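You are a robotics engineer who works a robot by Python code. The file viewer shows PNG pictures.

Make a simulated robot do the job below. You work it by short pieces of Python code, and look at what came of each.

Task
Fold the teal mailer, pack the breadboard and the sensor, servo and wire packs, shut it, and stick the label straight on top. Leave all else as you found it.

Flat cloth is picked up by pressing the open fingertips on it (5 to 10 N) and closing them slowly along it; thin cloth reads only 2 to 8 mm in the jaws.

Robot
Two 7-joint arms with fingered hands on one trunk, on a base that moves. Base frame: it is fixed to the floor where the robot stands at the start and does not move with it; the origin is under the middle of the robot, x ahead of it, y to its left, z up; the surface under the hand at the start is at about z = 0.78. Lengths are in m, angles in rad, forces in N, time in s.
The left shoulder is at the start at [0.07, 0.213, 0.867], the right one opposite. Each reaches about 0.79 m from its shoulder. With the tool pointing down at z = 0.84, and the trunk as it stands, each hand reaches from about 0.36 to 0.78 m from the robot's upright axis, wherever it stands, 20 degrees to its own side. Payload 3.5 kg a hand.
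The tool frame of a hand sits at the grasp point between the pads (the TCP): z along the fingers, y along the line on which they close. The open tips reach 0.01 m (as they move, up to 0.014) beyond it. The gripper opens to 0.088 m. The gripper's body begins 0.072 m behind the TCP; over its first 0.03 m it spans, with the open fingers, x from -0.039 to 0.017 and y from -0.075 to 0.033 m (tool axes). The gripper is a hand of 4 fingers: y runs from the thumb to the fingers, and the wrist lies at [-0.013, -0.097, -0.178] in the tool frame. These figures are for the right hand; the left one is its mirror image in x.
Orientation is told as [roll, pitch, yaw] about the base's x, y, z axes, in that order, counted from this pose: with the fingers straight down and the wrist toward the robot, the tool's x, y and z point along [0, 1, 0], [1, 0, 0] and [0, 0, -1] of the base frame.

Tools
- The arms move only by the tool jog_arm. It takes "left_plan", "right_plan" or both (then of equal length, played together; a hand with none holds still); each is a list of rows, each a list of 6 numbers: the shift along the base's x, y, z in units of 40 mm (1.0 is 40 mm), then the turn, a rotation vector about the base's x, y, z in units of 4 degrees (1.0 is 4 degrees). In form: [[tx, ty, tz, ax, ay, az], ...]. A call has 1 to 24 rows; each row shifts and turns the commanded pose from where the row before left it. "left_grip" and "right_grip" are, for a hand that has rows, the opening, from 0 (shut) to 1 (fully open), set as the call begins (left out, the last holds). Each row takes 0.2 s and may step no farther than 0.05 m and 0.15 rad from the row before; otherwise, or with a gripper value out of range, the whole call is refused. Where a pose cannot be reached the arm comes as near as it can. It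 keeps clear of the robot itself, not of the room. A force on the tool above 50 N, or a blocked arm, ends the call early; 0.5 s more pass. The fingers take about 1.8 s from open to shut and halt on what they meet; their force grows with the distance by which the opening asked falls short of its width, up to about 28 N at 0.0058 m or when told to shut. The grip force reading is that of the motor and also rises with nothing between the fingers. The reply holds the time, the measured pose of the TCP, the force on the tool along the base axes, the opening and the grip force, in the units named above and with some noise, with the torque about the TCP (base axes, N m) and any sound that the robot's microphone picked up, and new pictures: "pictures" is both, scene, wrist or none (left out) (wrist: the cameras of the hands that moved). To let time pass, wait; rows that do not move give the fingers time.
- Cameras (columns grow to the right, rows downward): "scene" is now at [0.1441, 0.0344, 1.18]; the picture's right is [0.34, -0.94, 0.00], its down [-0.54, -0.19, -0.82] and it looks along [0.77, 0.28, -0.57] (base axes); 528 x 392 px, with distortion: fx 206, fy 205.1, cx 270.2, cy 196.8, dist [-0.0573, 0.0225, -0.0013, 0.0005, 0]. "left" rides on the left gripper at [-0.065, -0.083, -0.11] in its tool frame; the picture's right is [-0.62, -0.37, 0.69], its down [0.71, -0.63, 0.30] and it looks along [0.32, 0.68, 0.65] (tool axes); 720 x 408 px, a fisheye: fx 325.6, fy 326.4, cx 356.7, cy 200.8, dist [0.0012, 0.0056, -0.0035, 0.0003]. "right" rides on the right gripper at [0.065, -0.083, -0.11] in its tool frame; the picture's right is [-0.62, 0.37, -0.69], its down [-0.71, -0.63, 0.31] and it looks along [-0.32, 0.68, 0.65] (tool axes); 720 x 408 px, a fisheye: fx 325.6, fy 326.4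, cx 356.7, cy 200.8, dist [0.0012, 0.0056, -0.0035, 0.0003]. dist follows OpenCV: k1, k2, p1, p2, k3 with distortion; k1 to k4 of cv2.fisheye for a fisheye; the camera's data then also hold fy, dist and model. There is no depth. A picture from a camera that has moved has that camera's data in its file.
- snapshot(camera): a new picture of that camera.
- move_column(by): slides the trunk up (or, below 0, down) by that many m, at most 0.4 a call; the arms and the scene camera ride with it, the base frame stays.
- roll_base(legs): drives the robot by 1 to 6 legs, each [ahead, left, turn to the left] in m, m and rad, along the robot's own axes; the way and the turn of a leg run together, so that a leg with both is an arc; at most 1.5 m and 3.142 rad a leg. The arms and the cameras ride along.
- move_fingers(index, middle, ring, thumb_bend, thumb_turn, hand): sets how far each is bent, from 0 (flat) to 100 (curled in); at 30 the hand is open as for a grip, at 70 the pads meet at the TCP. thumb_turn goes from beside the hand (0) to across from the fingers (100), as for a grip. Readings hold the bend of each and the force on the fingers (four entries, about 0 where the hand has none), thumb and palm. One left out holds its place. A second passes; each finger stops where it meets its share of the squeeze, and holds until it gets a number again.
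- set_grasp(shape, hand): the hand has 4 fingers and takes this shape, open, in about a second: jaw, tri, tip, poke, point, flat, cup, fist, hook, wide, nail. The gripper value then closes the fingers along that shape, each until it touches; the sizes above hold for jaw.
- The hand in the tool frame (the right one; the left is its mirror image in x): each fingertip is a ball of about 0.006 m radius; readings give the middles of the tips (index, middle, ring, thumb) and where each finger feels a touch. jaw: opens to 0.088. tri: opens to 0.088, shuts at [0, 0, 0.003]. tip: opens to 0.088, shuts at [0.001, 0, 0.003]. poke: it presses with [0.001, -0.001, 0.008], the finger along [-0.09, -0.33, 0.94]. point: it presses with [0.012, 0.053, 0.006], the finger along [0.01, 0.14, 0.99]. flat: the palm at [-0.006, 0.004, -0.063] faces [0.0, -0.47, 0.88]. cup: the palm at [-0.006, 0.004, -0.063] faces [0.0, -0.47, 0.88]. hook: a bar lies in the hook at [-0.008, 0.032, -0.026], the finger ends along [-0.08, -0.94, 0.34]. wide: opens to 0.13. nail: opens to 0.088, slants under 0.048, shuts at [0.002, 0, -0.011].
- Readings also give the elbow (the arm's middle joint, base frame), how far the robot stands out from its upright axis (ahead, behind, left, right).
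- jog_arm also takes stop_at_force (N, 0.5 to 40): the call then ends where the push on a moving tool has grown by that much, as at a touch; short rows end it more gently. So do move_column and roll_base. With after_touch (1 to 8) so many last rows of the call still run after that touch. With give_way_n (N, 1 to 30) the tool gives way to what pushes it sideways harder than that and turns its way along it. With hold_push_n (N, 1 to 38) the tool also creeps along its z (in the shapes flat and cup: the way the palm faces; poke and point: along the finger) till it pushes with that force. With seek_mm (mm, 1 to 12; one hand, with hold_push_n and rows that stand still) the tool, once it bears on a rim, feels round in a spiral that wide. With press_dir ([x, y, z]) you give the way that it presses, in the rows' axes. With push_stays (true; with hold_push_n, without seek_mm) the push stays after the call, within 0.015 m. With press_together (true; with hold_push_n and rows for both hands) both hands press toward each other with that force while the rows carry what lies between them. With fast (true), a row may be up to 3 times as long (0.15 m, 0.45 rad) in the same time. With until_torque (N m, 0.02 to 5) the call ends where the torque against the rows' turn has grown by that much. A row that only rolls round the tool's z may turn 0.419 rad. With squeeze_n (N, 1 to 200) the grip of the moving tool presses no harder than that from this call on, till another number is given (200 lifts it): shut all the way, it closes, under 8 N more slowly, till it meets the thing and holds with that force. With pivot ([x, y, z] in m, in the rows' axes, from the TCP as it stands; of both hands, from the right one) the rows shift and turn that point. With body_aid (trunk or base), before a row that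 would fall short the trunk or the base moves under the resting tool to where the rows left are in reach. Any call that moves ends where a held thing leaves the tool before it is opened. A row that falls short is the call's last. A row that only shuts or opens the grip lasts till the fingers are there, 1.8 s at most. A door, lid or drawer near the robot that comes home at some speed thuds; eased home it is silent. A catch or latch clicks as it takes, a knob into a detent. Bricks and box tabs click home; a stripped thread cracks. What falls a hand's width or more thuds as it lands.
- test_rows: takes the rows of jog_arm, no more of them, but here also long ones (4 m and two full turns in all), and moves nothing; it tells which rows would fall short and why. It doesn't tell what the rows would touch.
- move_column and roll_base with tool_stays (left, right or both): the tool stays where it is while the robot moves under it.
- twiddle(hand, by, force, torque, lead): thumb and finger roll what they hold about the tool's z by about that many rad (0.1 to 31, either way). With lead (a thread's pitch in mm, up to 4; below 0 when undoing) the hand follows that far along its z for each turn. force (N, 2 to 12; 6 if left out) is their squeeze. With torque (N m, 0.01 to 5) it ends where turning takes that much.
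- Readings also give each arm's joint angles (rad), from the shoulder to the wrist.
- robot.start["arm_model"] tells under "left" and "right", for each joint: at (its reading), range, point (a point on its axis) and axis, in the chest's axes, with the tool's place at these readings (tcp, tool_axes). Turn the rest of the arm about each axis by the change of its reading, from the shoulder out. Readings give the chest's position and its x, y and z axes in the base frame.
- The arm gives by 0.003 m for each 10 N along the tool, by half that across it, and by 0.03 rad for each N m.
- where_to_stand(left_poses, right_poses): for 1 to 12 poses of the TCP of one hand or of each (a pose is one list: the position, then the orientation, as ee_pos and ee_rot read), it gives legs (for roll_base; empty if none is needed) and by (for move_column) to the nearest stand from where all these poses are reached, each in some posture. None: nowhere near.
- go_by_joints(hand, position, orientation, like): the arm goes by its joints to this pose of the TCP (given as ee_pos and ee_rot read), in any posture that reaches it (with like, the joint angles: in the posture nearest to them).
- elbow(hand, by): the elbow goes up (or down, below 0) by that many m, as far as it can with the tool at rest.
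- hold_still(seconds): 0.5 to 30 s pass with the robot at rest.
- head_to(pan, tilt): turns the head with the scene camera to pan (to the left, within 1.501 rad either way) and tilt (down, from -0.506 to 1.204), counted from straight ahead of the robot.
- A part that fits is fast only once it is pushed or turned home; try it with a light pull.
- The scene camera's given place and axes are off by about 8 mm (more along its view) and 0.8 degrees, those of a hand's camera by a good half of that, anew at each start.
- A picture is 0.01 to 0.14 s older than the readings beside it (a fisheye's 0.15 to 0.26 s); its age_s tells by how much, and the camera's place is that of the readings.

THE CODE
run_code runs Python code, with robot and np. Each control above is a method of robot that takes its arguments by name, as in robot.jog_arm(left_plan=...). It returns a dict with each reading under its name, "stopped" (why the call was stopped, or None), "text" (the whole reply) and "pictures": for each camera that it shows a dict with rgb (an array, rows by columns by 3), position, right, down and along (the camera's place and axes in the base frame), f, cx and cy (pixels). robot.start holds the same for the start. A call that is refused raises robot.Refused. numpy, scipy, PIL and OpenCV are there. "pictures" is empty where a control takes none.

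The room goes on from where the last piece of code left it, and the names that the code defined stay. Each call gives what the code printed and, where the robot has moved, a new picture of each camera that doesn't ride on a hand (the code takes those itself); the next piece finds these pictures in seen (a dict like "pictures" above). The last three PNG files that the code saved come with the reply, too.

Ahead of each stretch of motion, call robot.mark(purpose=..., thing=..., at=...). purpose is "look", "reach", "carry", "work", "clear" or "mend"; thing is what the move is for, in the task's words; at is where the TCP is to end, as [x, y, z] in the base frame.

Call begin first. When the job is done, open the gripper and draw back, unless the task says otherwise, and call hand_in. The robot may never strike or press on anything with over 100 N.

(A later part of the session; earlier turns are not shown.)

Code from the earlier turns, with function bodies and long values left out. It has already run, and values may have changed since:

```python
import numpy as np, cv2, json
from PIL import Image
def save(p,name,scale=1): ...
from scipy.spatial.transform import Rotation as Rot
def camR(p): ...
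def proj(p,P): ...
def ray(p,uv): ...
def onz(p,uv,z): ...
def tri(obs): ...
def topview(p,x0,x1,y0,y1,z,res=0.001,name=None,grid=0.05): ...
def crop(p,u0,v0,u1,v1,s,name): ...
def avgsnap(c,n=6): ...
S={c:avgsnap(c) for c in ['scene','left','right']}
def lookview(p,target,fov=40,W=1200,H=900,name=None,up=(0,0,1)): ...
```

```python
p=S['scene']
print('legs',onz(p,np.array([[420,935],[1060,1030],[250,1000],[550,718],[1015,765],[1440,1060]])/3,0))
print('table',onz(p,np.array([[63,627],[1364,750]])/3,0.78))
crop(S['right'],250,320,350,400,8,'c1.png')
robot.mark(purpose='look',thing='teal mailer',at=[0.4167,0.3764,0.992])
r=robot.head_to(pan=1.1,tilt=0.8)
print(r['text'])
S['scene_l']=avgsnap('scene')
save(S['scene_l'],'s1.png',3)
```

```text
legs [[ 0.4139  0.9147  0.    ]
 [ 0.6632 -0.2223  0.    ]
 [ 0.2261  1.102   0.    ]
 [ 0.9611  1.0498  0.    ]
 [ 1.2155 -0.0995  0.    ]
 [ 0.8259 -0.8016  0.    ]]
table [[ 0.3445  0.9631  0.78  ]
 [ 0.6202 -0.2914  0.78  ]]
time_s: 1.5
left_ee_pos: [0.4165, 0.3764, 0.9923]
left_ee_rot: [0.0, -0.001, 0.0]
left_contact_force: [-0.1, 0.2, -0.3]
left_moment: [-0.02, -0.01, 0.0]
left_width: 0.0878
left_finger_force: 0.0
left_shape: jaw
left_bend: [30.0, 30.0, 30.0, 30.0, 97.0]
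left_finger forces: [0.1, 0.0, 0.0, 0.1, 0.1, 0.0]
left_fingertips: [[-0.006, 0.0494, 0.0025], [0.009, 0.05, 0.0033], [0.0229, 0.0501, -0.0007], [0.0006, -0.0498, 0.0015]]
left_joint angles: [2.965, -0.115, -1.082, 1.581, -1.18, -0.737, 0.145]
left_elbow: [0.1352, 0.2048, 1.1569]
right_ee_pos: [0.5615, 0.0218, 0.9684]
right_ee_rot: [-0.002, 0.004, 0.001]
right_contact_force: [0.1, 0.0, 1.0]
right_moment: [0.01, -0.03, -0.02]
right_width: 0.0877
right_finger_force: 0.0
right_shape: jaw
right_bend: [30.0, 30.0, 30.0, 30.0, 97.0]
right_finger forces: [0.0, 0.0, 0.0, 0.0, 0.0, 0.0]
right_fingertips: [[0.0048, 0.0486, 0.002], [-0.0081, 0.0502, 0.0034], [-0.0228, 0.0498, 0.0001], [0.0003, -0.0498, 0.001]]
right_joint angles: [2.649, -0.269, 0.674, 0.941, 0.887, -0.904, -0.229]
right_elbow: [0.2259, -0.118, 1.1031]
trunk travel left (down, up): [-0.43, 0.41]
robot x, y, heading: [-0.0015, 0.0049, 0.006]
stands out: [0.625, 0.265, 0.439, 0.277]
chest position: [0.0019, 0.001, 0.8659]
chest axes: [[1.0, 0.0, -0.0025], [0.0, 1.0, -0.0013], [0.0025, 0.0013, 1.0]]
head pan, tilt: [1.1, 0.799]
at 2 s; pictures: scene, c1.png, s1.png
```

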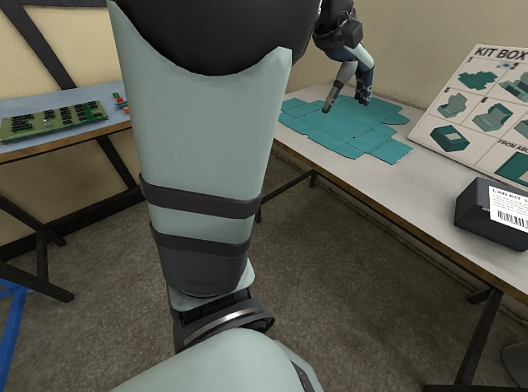

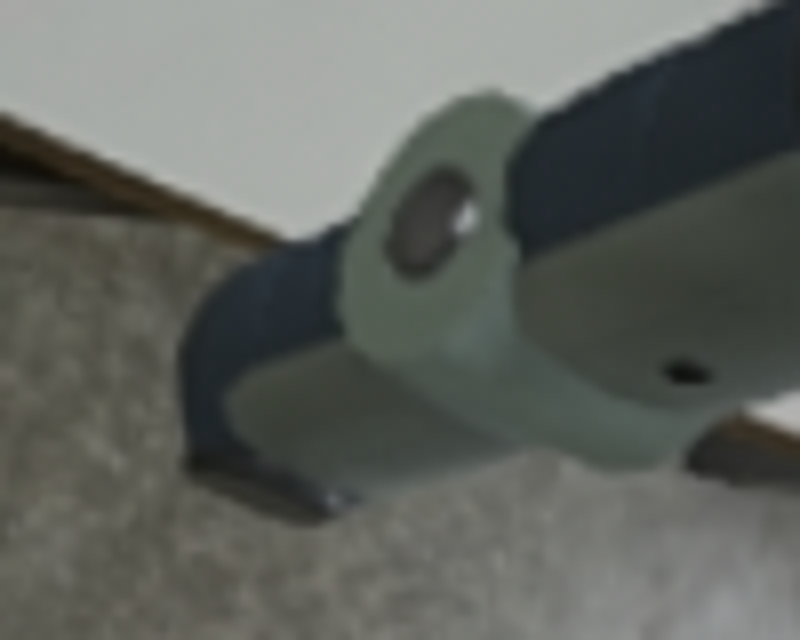

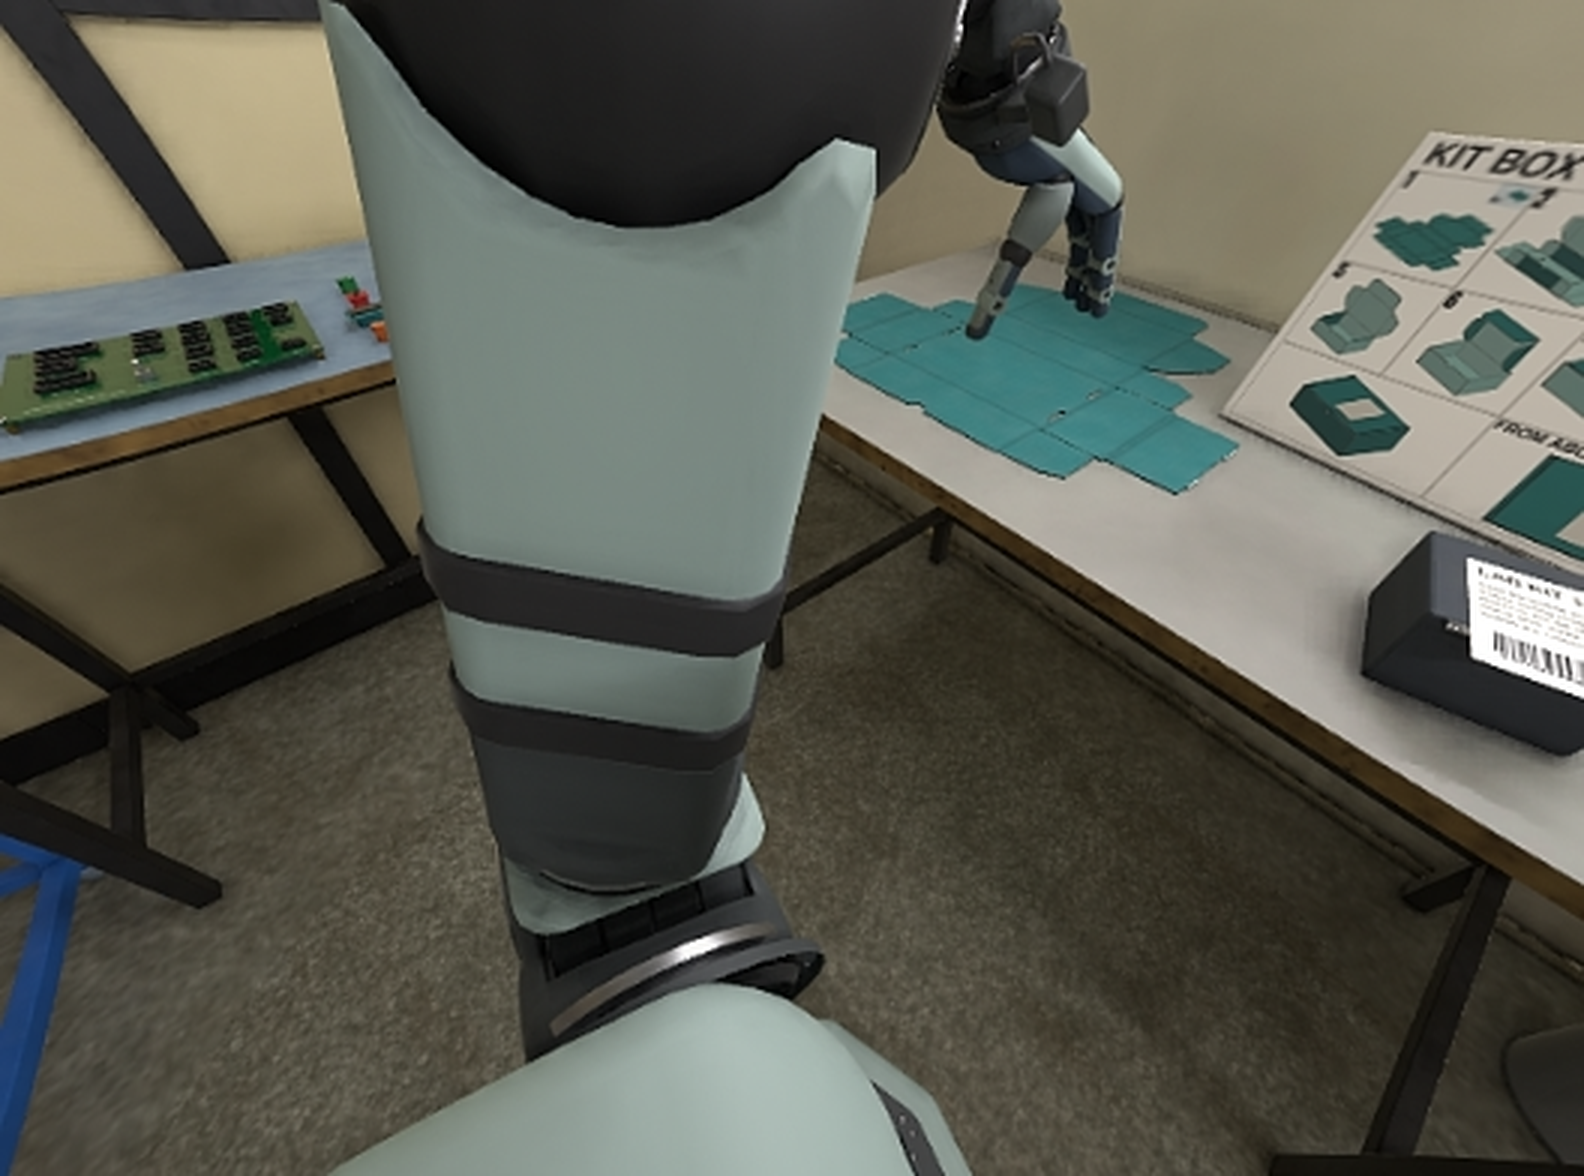

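```python
from scipy.optimize import least_squares
p=S['scene_l']
print('left table edge',onz(p,np.array([[0,465],[390,360]])/3,0.78), onz(p,np.array([[205,900],[190,735]])/3,0))
AM=robot.start['arm_model']
R0=np.array([[0,1,0],[1,0,0],[0,0,-1.]]).T   # columns = tool axes in base
def rpy2R(rpy): return Rot.from_euler('xyz',rpy).as_matrix()@R0
def R2rpy(R): return Rot.from_matrix(R@R0.T).as_euler('xyz')
def rv(a): return Rot.from_rotvec(a).as_matrix()
def Rx(d): return rv([np.radians(d),0,0])
def Ry(d): return rv([0,np.radians(d),0])
def Rz(d): return rv([0,0,np.radians(d)])
def _rod(ax,t):
    K=np.array([[0,-ax[2],ax[1]],[ax[2],0,-ax[0]],[-ax[1],ax[0],0]]); return np.eye(3)+np.sin(t)*K+(1-np.cos(t))*K@K
_AM={h:dict(at=np.array(m['at']),pt=np.array(m['point']),ax=np.array(m['axis'])/np.linalg.norm(m['axis'],axis=1)[:,None],rng=np.array(m['range']),tcp=np.array(m['tcp']),R=Rot.from_matrix(np.array(m['tool_axes']).T).as_matrix()) for h,m in AM.items()}
def fk(h,q,full=False):
    m=_AM[h]; R=np.eye(3); t=np.zeros(3); pts=[];axs=[]
    for i in range(7):
        pts.append(R@m['pt'][i]+t); axs.append(R@m['ax'][i])
        Ri=_rod(m['ax'][i],q[i]-m['at'][i]); ti=m['pt'][i]-Ri@m['pt'][i]
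        t=R@ti+t; R=R@Ri
    if full: return R@m['tcp']+t,R@m['R'],np.array(pts),np.array(axs)
    return R@m['tcp']+t,R@m['R']
def ik(h,P,R,q0,it=60,marg=0.05):
    m=_AM[h]; q=np.array(q0,float); lo=m['rng'][:,0]+marg; hi=m['rng'][:,1]-marg
    for _ in range(it):
        p,Rc,pts,axs=fk(h,q,True)
        e=np.r_[P-p,0.25*Rot.from_matrix(R@Rc.T).as_rotvec()]
        if np.linalg.norm(e)<2e-4: break
        J=np.r_[np.cross(axs,p-pts).T,0.25*axs.T]
        w=np.ones(7)
        for k in range(2):
            Jw=J*w; dq=w*(Jw.T@np.linalg.solve(Jw@Jw.T+1e-4*np.eye(6),e))
            w=np.where(((q<=lo+1e-6)&(dq<0))|((q>=hi-1e-6)&(dq>0)),0,w)
        dq*=min(1,0.3/max(abs(dq).max(),1e-9)); q=np.clip(q+dq,lo,hi)
    return q,np.linalg.norm(e)
for h in ['left','right']:
    m=_AM[h]; print(h,'joint pts in tool',(m['pt'][3:]-m['tcp'])@m['R'], 'ax7',m['ax'][6]@m['R'])
rng=np.random.default_rng(0)
def iks(h,P,R,n=8):
    m=_AM[h]; out=[]
    sg=1 if h=='right' else -1
    for i in range(n):
        q0=np.array([rng.uniform(0,2.2),rng.uniform(0,1.2),sg*rng.uniform(-0.5,1.5),rng.uniform(0.6,2),0,rng.uniform(-1,1),rng.uniform(-1,1)])
        q,e=ik(h,P,R,q0)
        if e<1e-3:
            mg=np.min(np.minimum(q-m['rng'][:,0],m['rng'][:,1]-q)); out.append((mg,q))
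    return sorted(out,key=lambda a:-a[0])
poses={'front':([-0.16,-0.03,0.0],Rz(0)@R0),'front_up':([-0.04,-0.03,0.08],Rz(0)@R0),'side':([0,-0.29,0],Rz(90)@R0),'side_top':([0,-0.13,0.17],Rz(90)@R0),
 'in':([0,-0.05,0.0],Rz(90)@R0),'in45':([0,0.0,0.0],Rz(45)@R0),'backear':([0.16,-0.15,0],Rz(0)@R0),'backear90':([0.14,-0.2,0],Rz(90)@R0),'lid':([0.25,-0.19,0],Rz(90)@R0),'lidtop':([0.09,0,0.3],Rz(30)@Ry(-40)@R0)}
for D in [0.5,0.58]:
  for cz in [0.95,1.1,1.2]:
    s=''
    for k,(P,R) in poses.items():
        o=iks('right',np.array(P)+[D,0,0.78-cz],R,5)
        s+=' %s:%s'%(k,'%.2f'%o[0][0] if o else '--')
    print(D,cz,s)
```

```text
left table edge [[-0.4558  0.9935  0.78  ]
 [-0.062   1.0848  0.78  ]] [[-0.7293  0.8833  0.    ]
 [-0.8176  1.3076  0.    ]]
left joint pts in tool [[-0.1723 -0.2785 -0.1625]
 [ 0.0195 -0.1674 -0.1918]
 [ 0.0127 -0.0969 -0.1778]
 [ 0.0127 -0.0637 -0.1339]] ax7 [-0.     -0.6018 -0.7986]
right joint pts in tool [[-0.1382 -0.337  -0.1333]
 [ 0.0003 -0.168  -0.1804]
 [-0.0126 -0.0969 -0.1778]
 [-0.0126 -0.0638 -0.1339]] ax7 [0.     0.6018 0.7986]
0.5 0.95  front:-- front_up:0.27 side:0.60 side_top:0.59 in:0.88 in45:0.68 backear:0.67 backear90:0.29 lid:-- lidtop:0.43
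0.5 1.1  front:0.09 front_up:0.39 side:1.01 side_top:0.69 in:0.71 in45:0.79 backear:0.72 backear90:-- lid:-- lidtop:0.62
0.5 1.2  front:0.43 front_up:0.19 side:0.98 side_top:0.93 in:0.67 in45:0.63 backear:0.63 backear90:-- lid:-- lidtop:0.59
0.58 0.95  front:0.31 front_up:0.47 side:0.70 side_top:0.62 in:0.63 in45:0.63 backear:0.36 backear90:-- lid:-- lidtop:0.73
0.58 1.1  front:0.18 front_up:0.50 side:0.55 side_top:0.80 in:0.62 in45:0.72 backear:-- backear90:-- lid:-- lidtop:0.91
0.58 1.2  front:0.34 front_up:0.41 side:-- side_top:0.78 in:0.44 in45:0.64 backear:-- backear90:-- lid:-- lidtop:0.82
at 2 s; pictures: none, as the robot has not moved
```

```python
LOG=[]
def brief(r,hands=('left','right')):
    global ST
    ST=r; LOG.append({k:v for k,v in r.items() if k!='pictures'})
    print('t=%.1f stopped=%s'%(r['time_s'],r['stopped']))
    for h in hands:
        print(' ',h,np.array(r[h+'_ee_pos']),np.array(r[h+'_ee_rot']),'F',r[h+'_contact_force'],'w',r[h+'_width'],'ff',r[h+'_finger forces'],'elb',r[h+'_elbow'])
    for line in r['text'].split('\n'):
        k=line.split(':')[0]
        if not (k.startswith('left_') or k.startswith('right_') or k in('time_s','trunk travel left (down, up)','robot x, y, heading','stands out','chest position','chest axes','head pan, tilt')): print('  >>',line)
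robot.mark(purpose='reach',thing='teal mailer',at=[0.6,0.6,1.17])
r=robot.head_to(pan=0.0,tilt=0.95)
r=robot.move_column(by=0.19); brief(r); print(r['stands out'],r['chest position'])
S['scene_d']=avgsnap('scene'); save(S['scene_d'],'s1.png',3)
print({k:v for k,v in S['scene_d'].items() if k!='rgb'})
```

```text
t=6.1 stopped=None
  left [0.418  0.3772 1.181 ] [0.    0.001 0.   ] F [-0.3, -0.1, 0.3] w 0.0878 ff [0.0, 0.1, 0.0, 0.0, 0.0, 0.0] elb [0.1335, 0.2019, 1.3462]
  right [0.5623 0.0231 1.1562] [-0.004  0.004  0.001] F [-0.1, 0.3, 1.4] w 0.0877 ff [0.1, 0.0, 0.0, 0.0, 0.0, 0.1] elb [0.2238, -0.1149, 1.2911]
[0.627, 0.265, 0.439, 0.277] [0.0034, 0.0025, 1.0559]
{'position': array([0.1326, 0.0021, 1.3394]), 'right': array([ 0.0026, -1.    ,  0.0014]), 'down': array([-0.8141, -0.0029, -0.5807]), 'along': array([ 0.5807,  0.0004, -0.8141]), 'f': 206.0, 'cx': 270.2, 'cy': 196.8, 'fy': 205.1, 'dist': array([-0.0573,  0.0225, -0.0013,  0.0005,  0.    ]), 'model': 'radial', 'age_s': 0.106}
at 6 s; pictures: scene, s1.png
```

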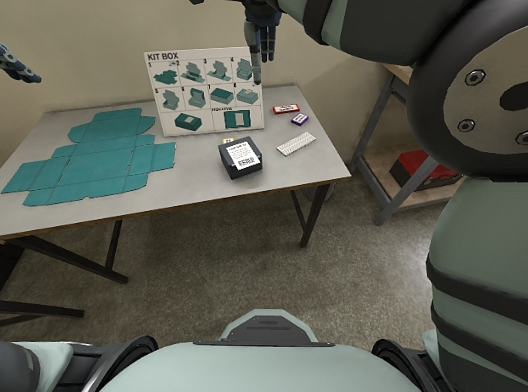

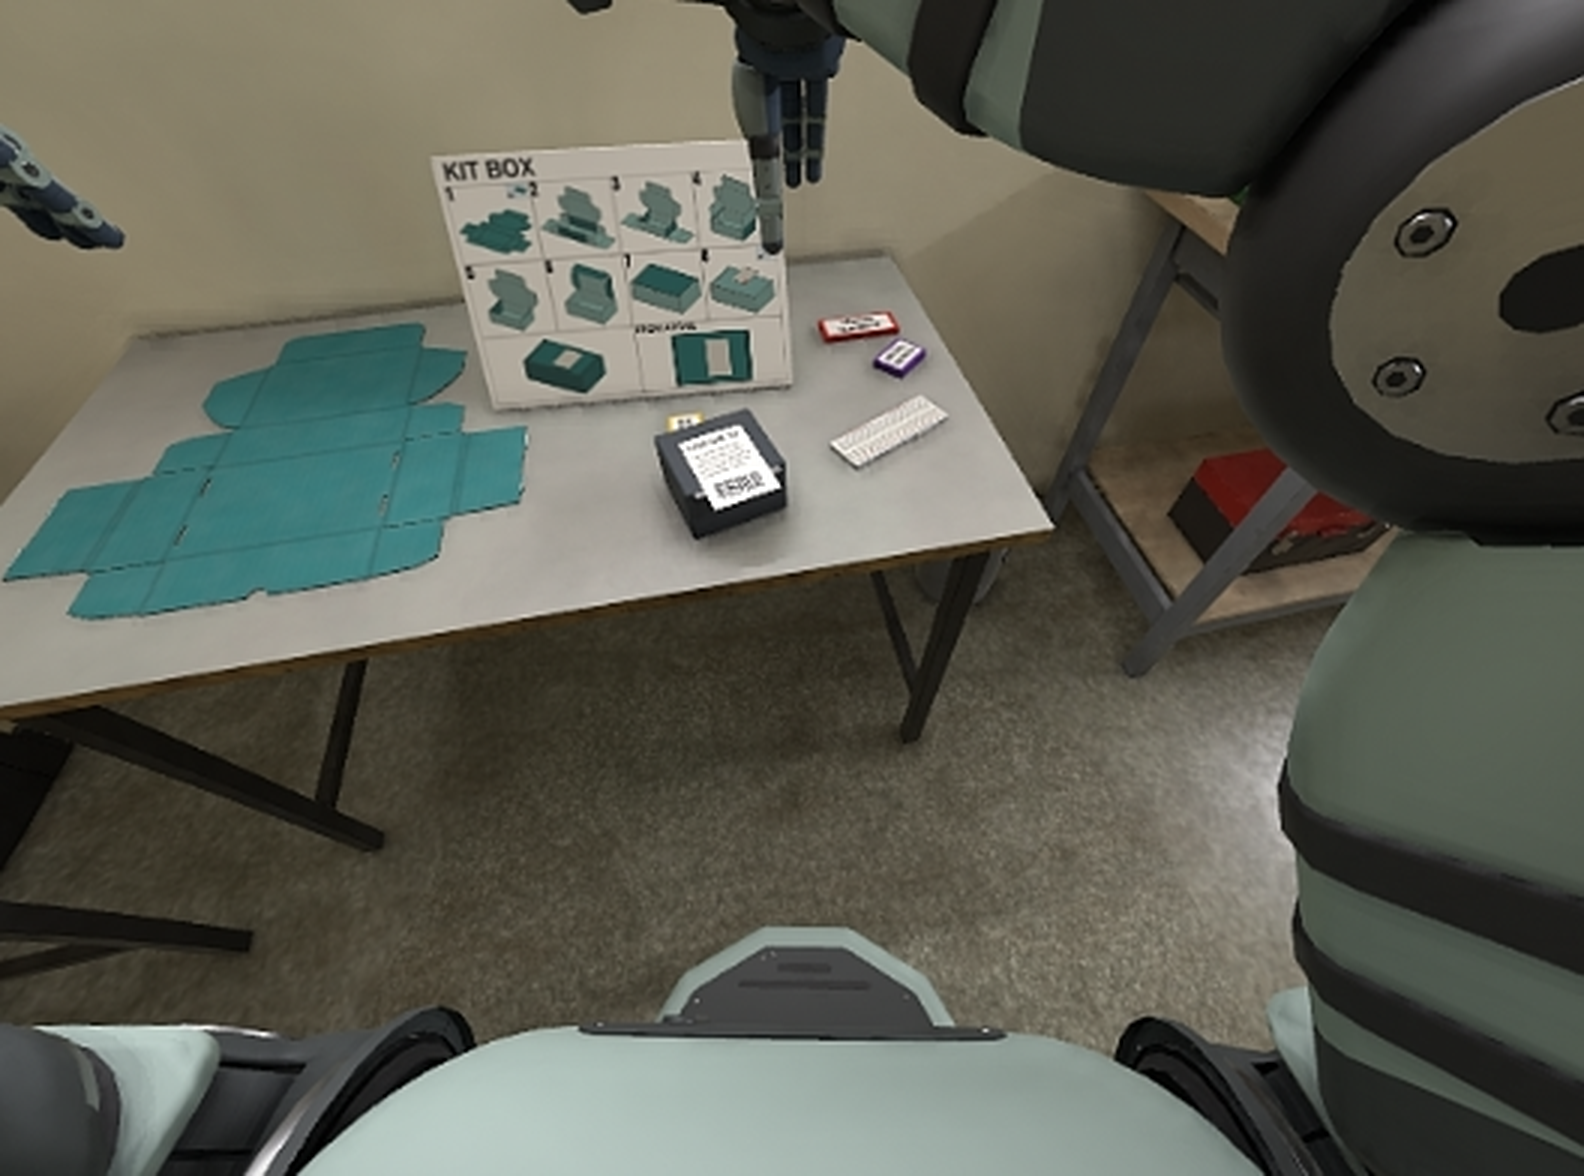

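```python
topview(S['scene_d'],0.4,1.15,0.3,1.05,0.78,res=0.0007,name='t0.png')
S['left1']=avgsnap('left'); S['right1']=avgsnap('right')
topview(S['left1'],0.4,1.15,0.3,1.05,0.78,res=0.0007,name='t1.png')
save(S['right1'],'t2.png',2)
```

```text
at 6 s; pictures: t0.png, t1.png, t2.png
```

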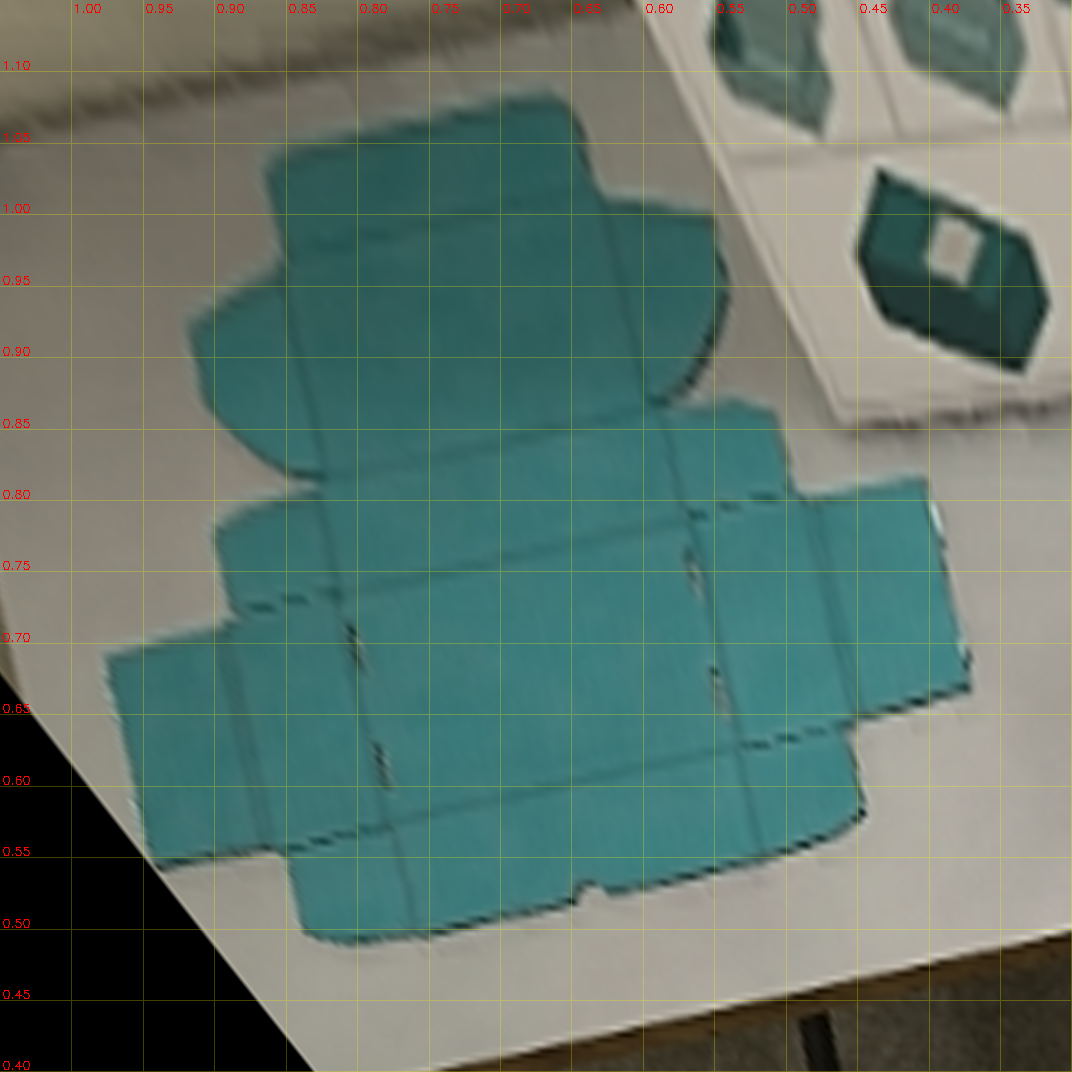

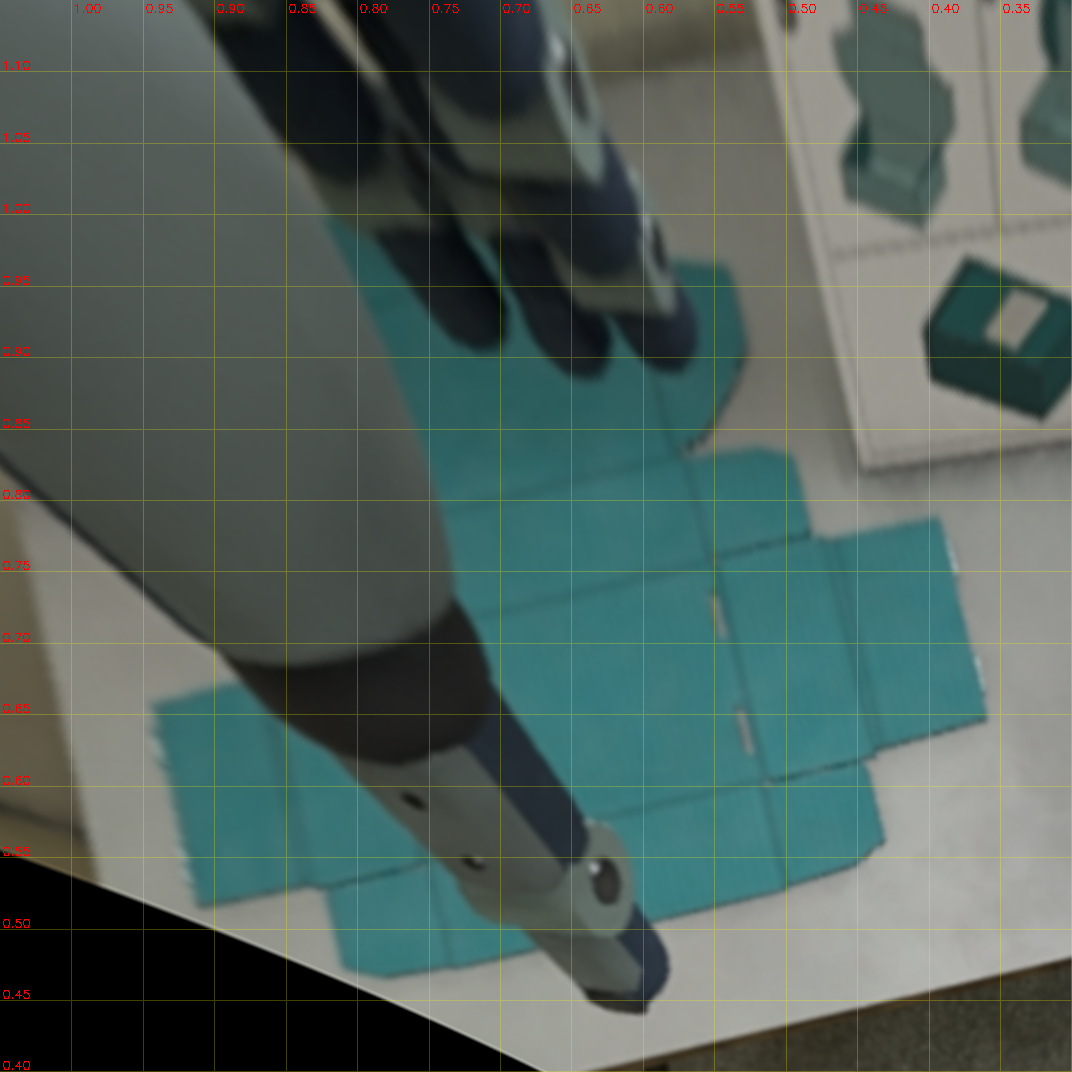

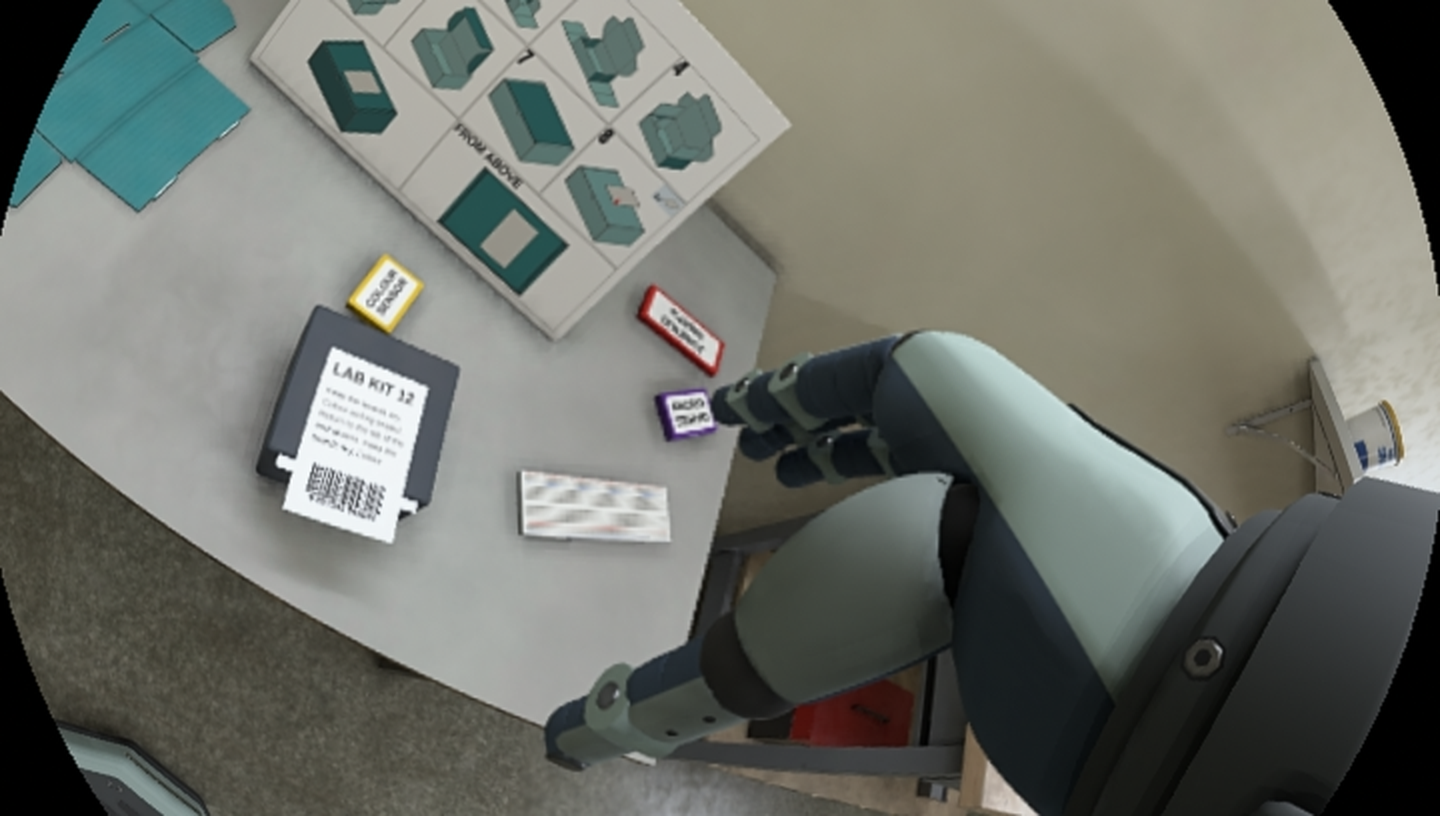

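```python
robot.mark(purpose='reach',thing='teal mailer',at=[0.67,0.66,1.16])
r=robot.roll_base(legs=[[0,0,0.225],[0.235,0.49,0]]); brief(r); print(r['robot x, y, heading'],r['chest position'],r['chest axes'])
S['scene2']=avgsnap('scene'); S['left2']=avgsnap('left'); S['right2']=avgsnap('right')
save(S['scene2'],'s1.png',3); save(S['left2'],'s2.png',2); save(S['right2'],'s3.png',2)
```

```text
t=10.5 stopped=None
  left [0.4458 0.9928 1.1817] [-0.002  0.002  0.221] F [0.1, 0.0, 0.0] w 0.0878 ff [0.1, 0.0, 0.0, 0.0, 0.1, 0.1] elb [0.2086, 0.7587, 1.3483]
  right [0.6641 0.6783 1.1577] [-0.004  0.005  0.223] F [-1.0, 0.7, -0.3] w 0.0877 ff [0.0, 0.1, 0.0, 0.0, 0.0, 0.0] elb [0.3611, 0.4687, 1.2921]
[0.1223, 0.5336, 0.22] [0.1242, 0.5339, 1.0567] [[0.9756, 0.2196, -0.0029], [-0.2196, 0.9756, -0.002], [0.0024, 0.0026, 1.0]]
at 11 s; pictures: scene, s1.png, s2.png, s3.png
```

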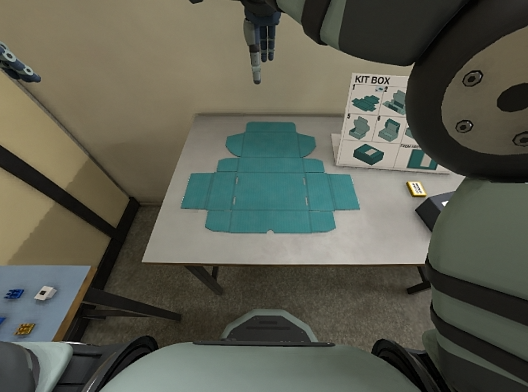

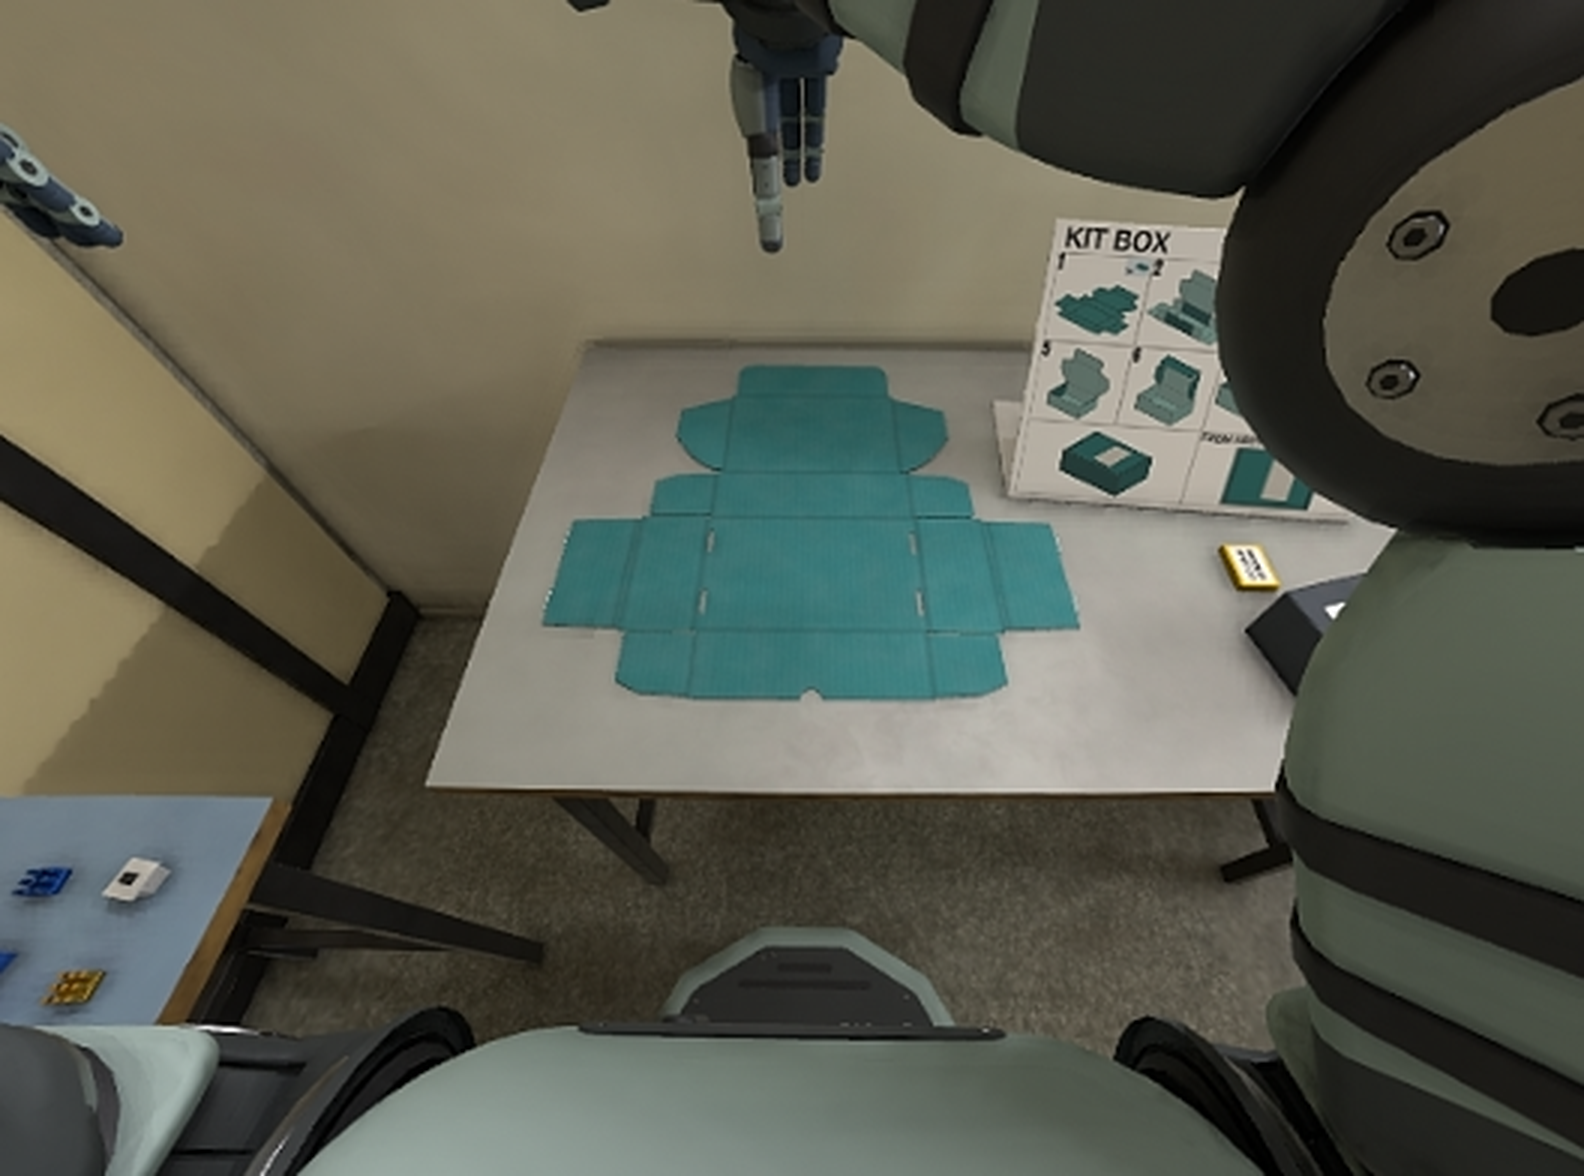

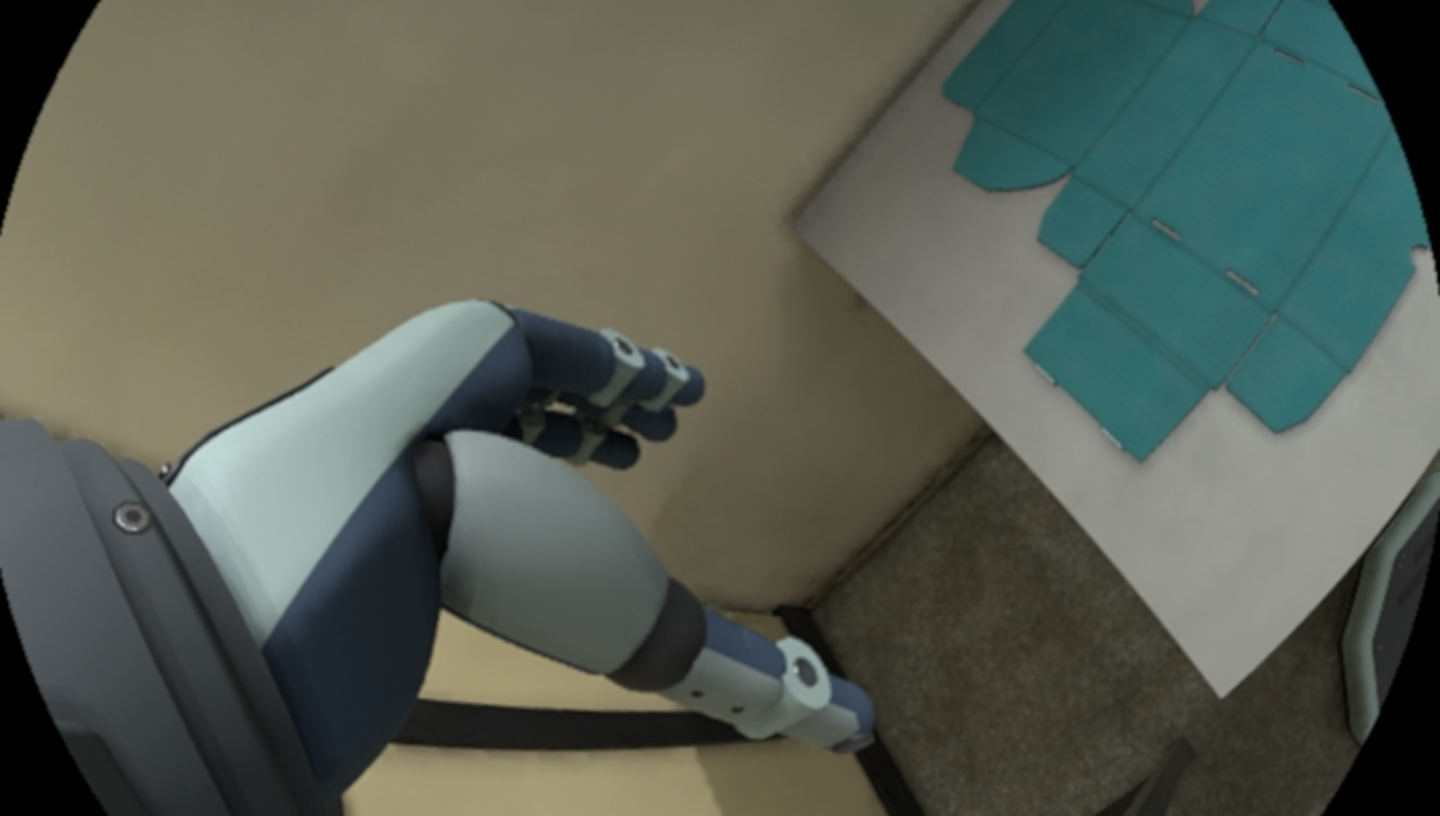

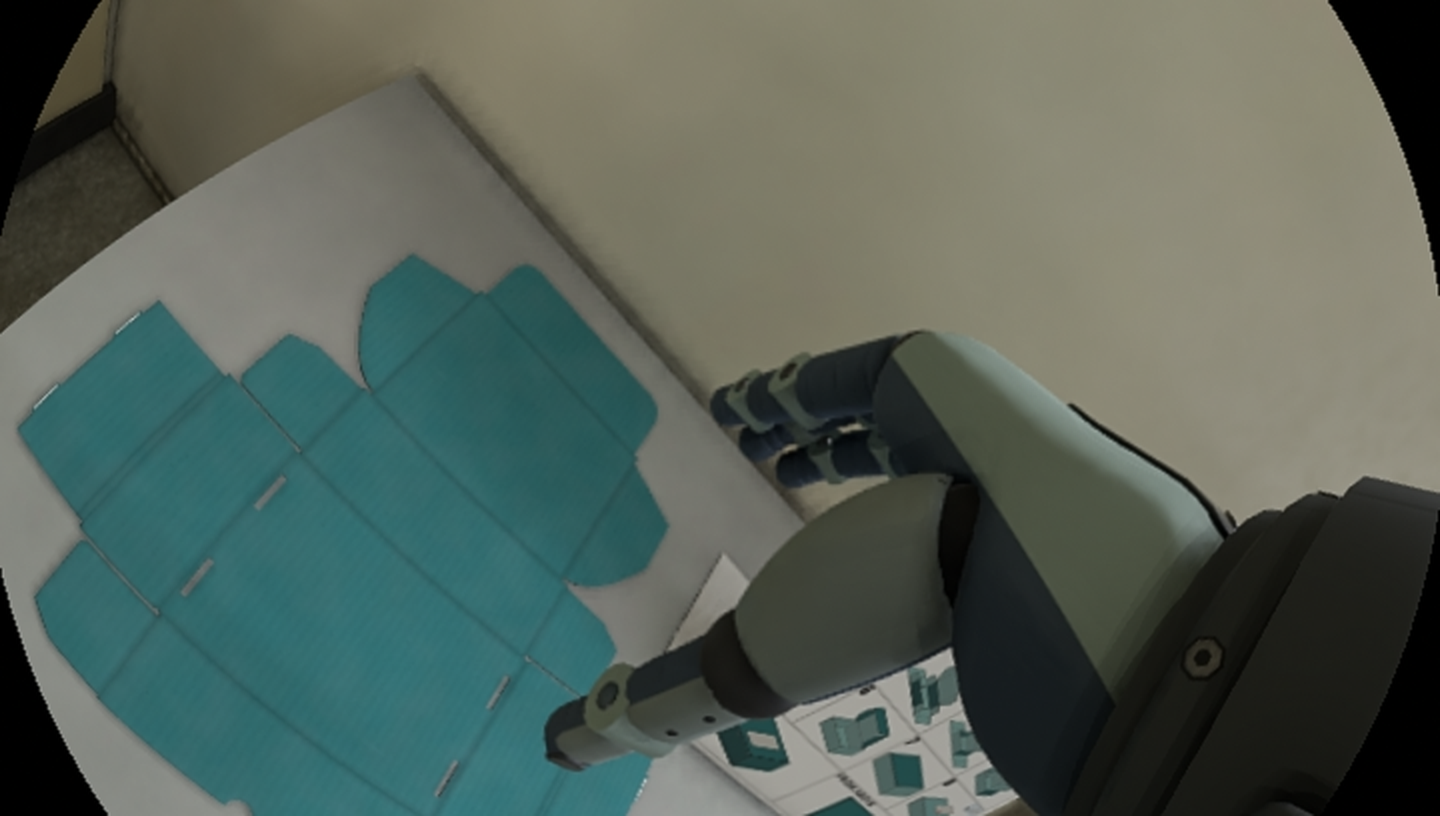

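```python
BF=dict(o=np.array([0.655,0.655,0.78]),psi=0.225)
def BR(F=None): F=F or BF; return rv([0,0,F['psi']])
def b2w(P,F=None): F=F or BF; return np.asarray(P,float)@BR(F).T+F['o']
def w2b(P,F=None): F=F or BF; return (np.asarray(P,float)-F['o'])@BR(F)
def camB(p,F=None):
    q=dict(p); q['position']=w2b(p['position'],F)
    for k in ['right','down','along']: q[k]=p[k]@BR(F)
    return q
topview(camB(S['right2']),-0.2,0.44,-0.32,0.32,0.0,res=0.0005,name='t0.png')
topview(camB(S['left2']),-0.2,0.44,-0.32,0.32,0.0,res=0.0005,name='t1.png')
topview(camB(S['scene2']),-0.2,0.44,-0.32,0.32,0.0,res=0.0005,name='t2.png');
```

```text
at 11 s; pictures: t0.png, t1.png, t2.png
```

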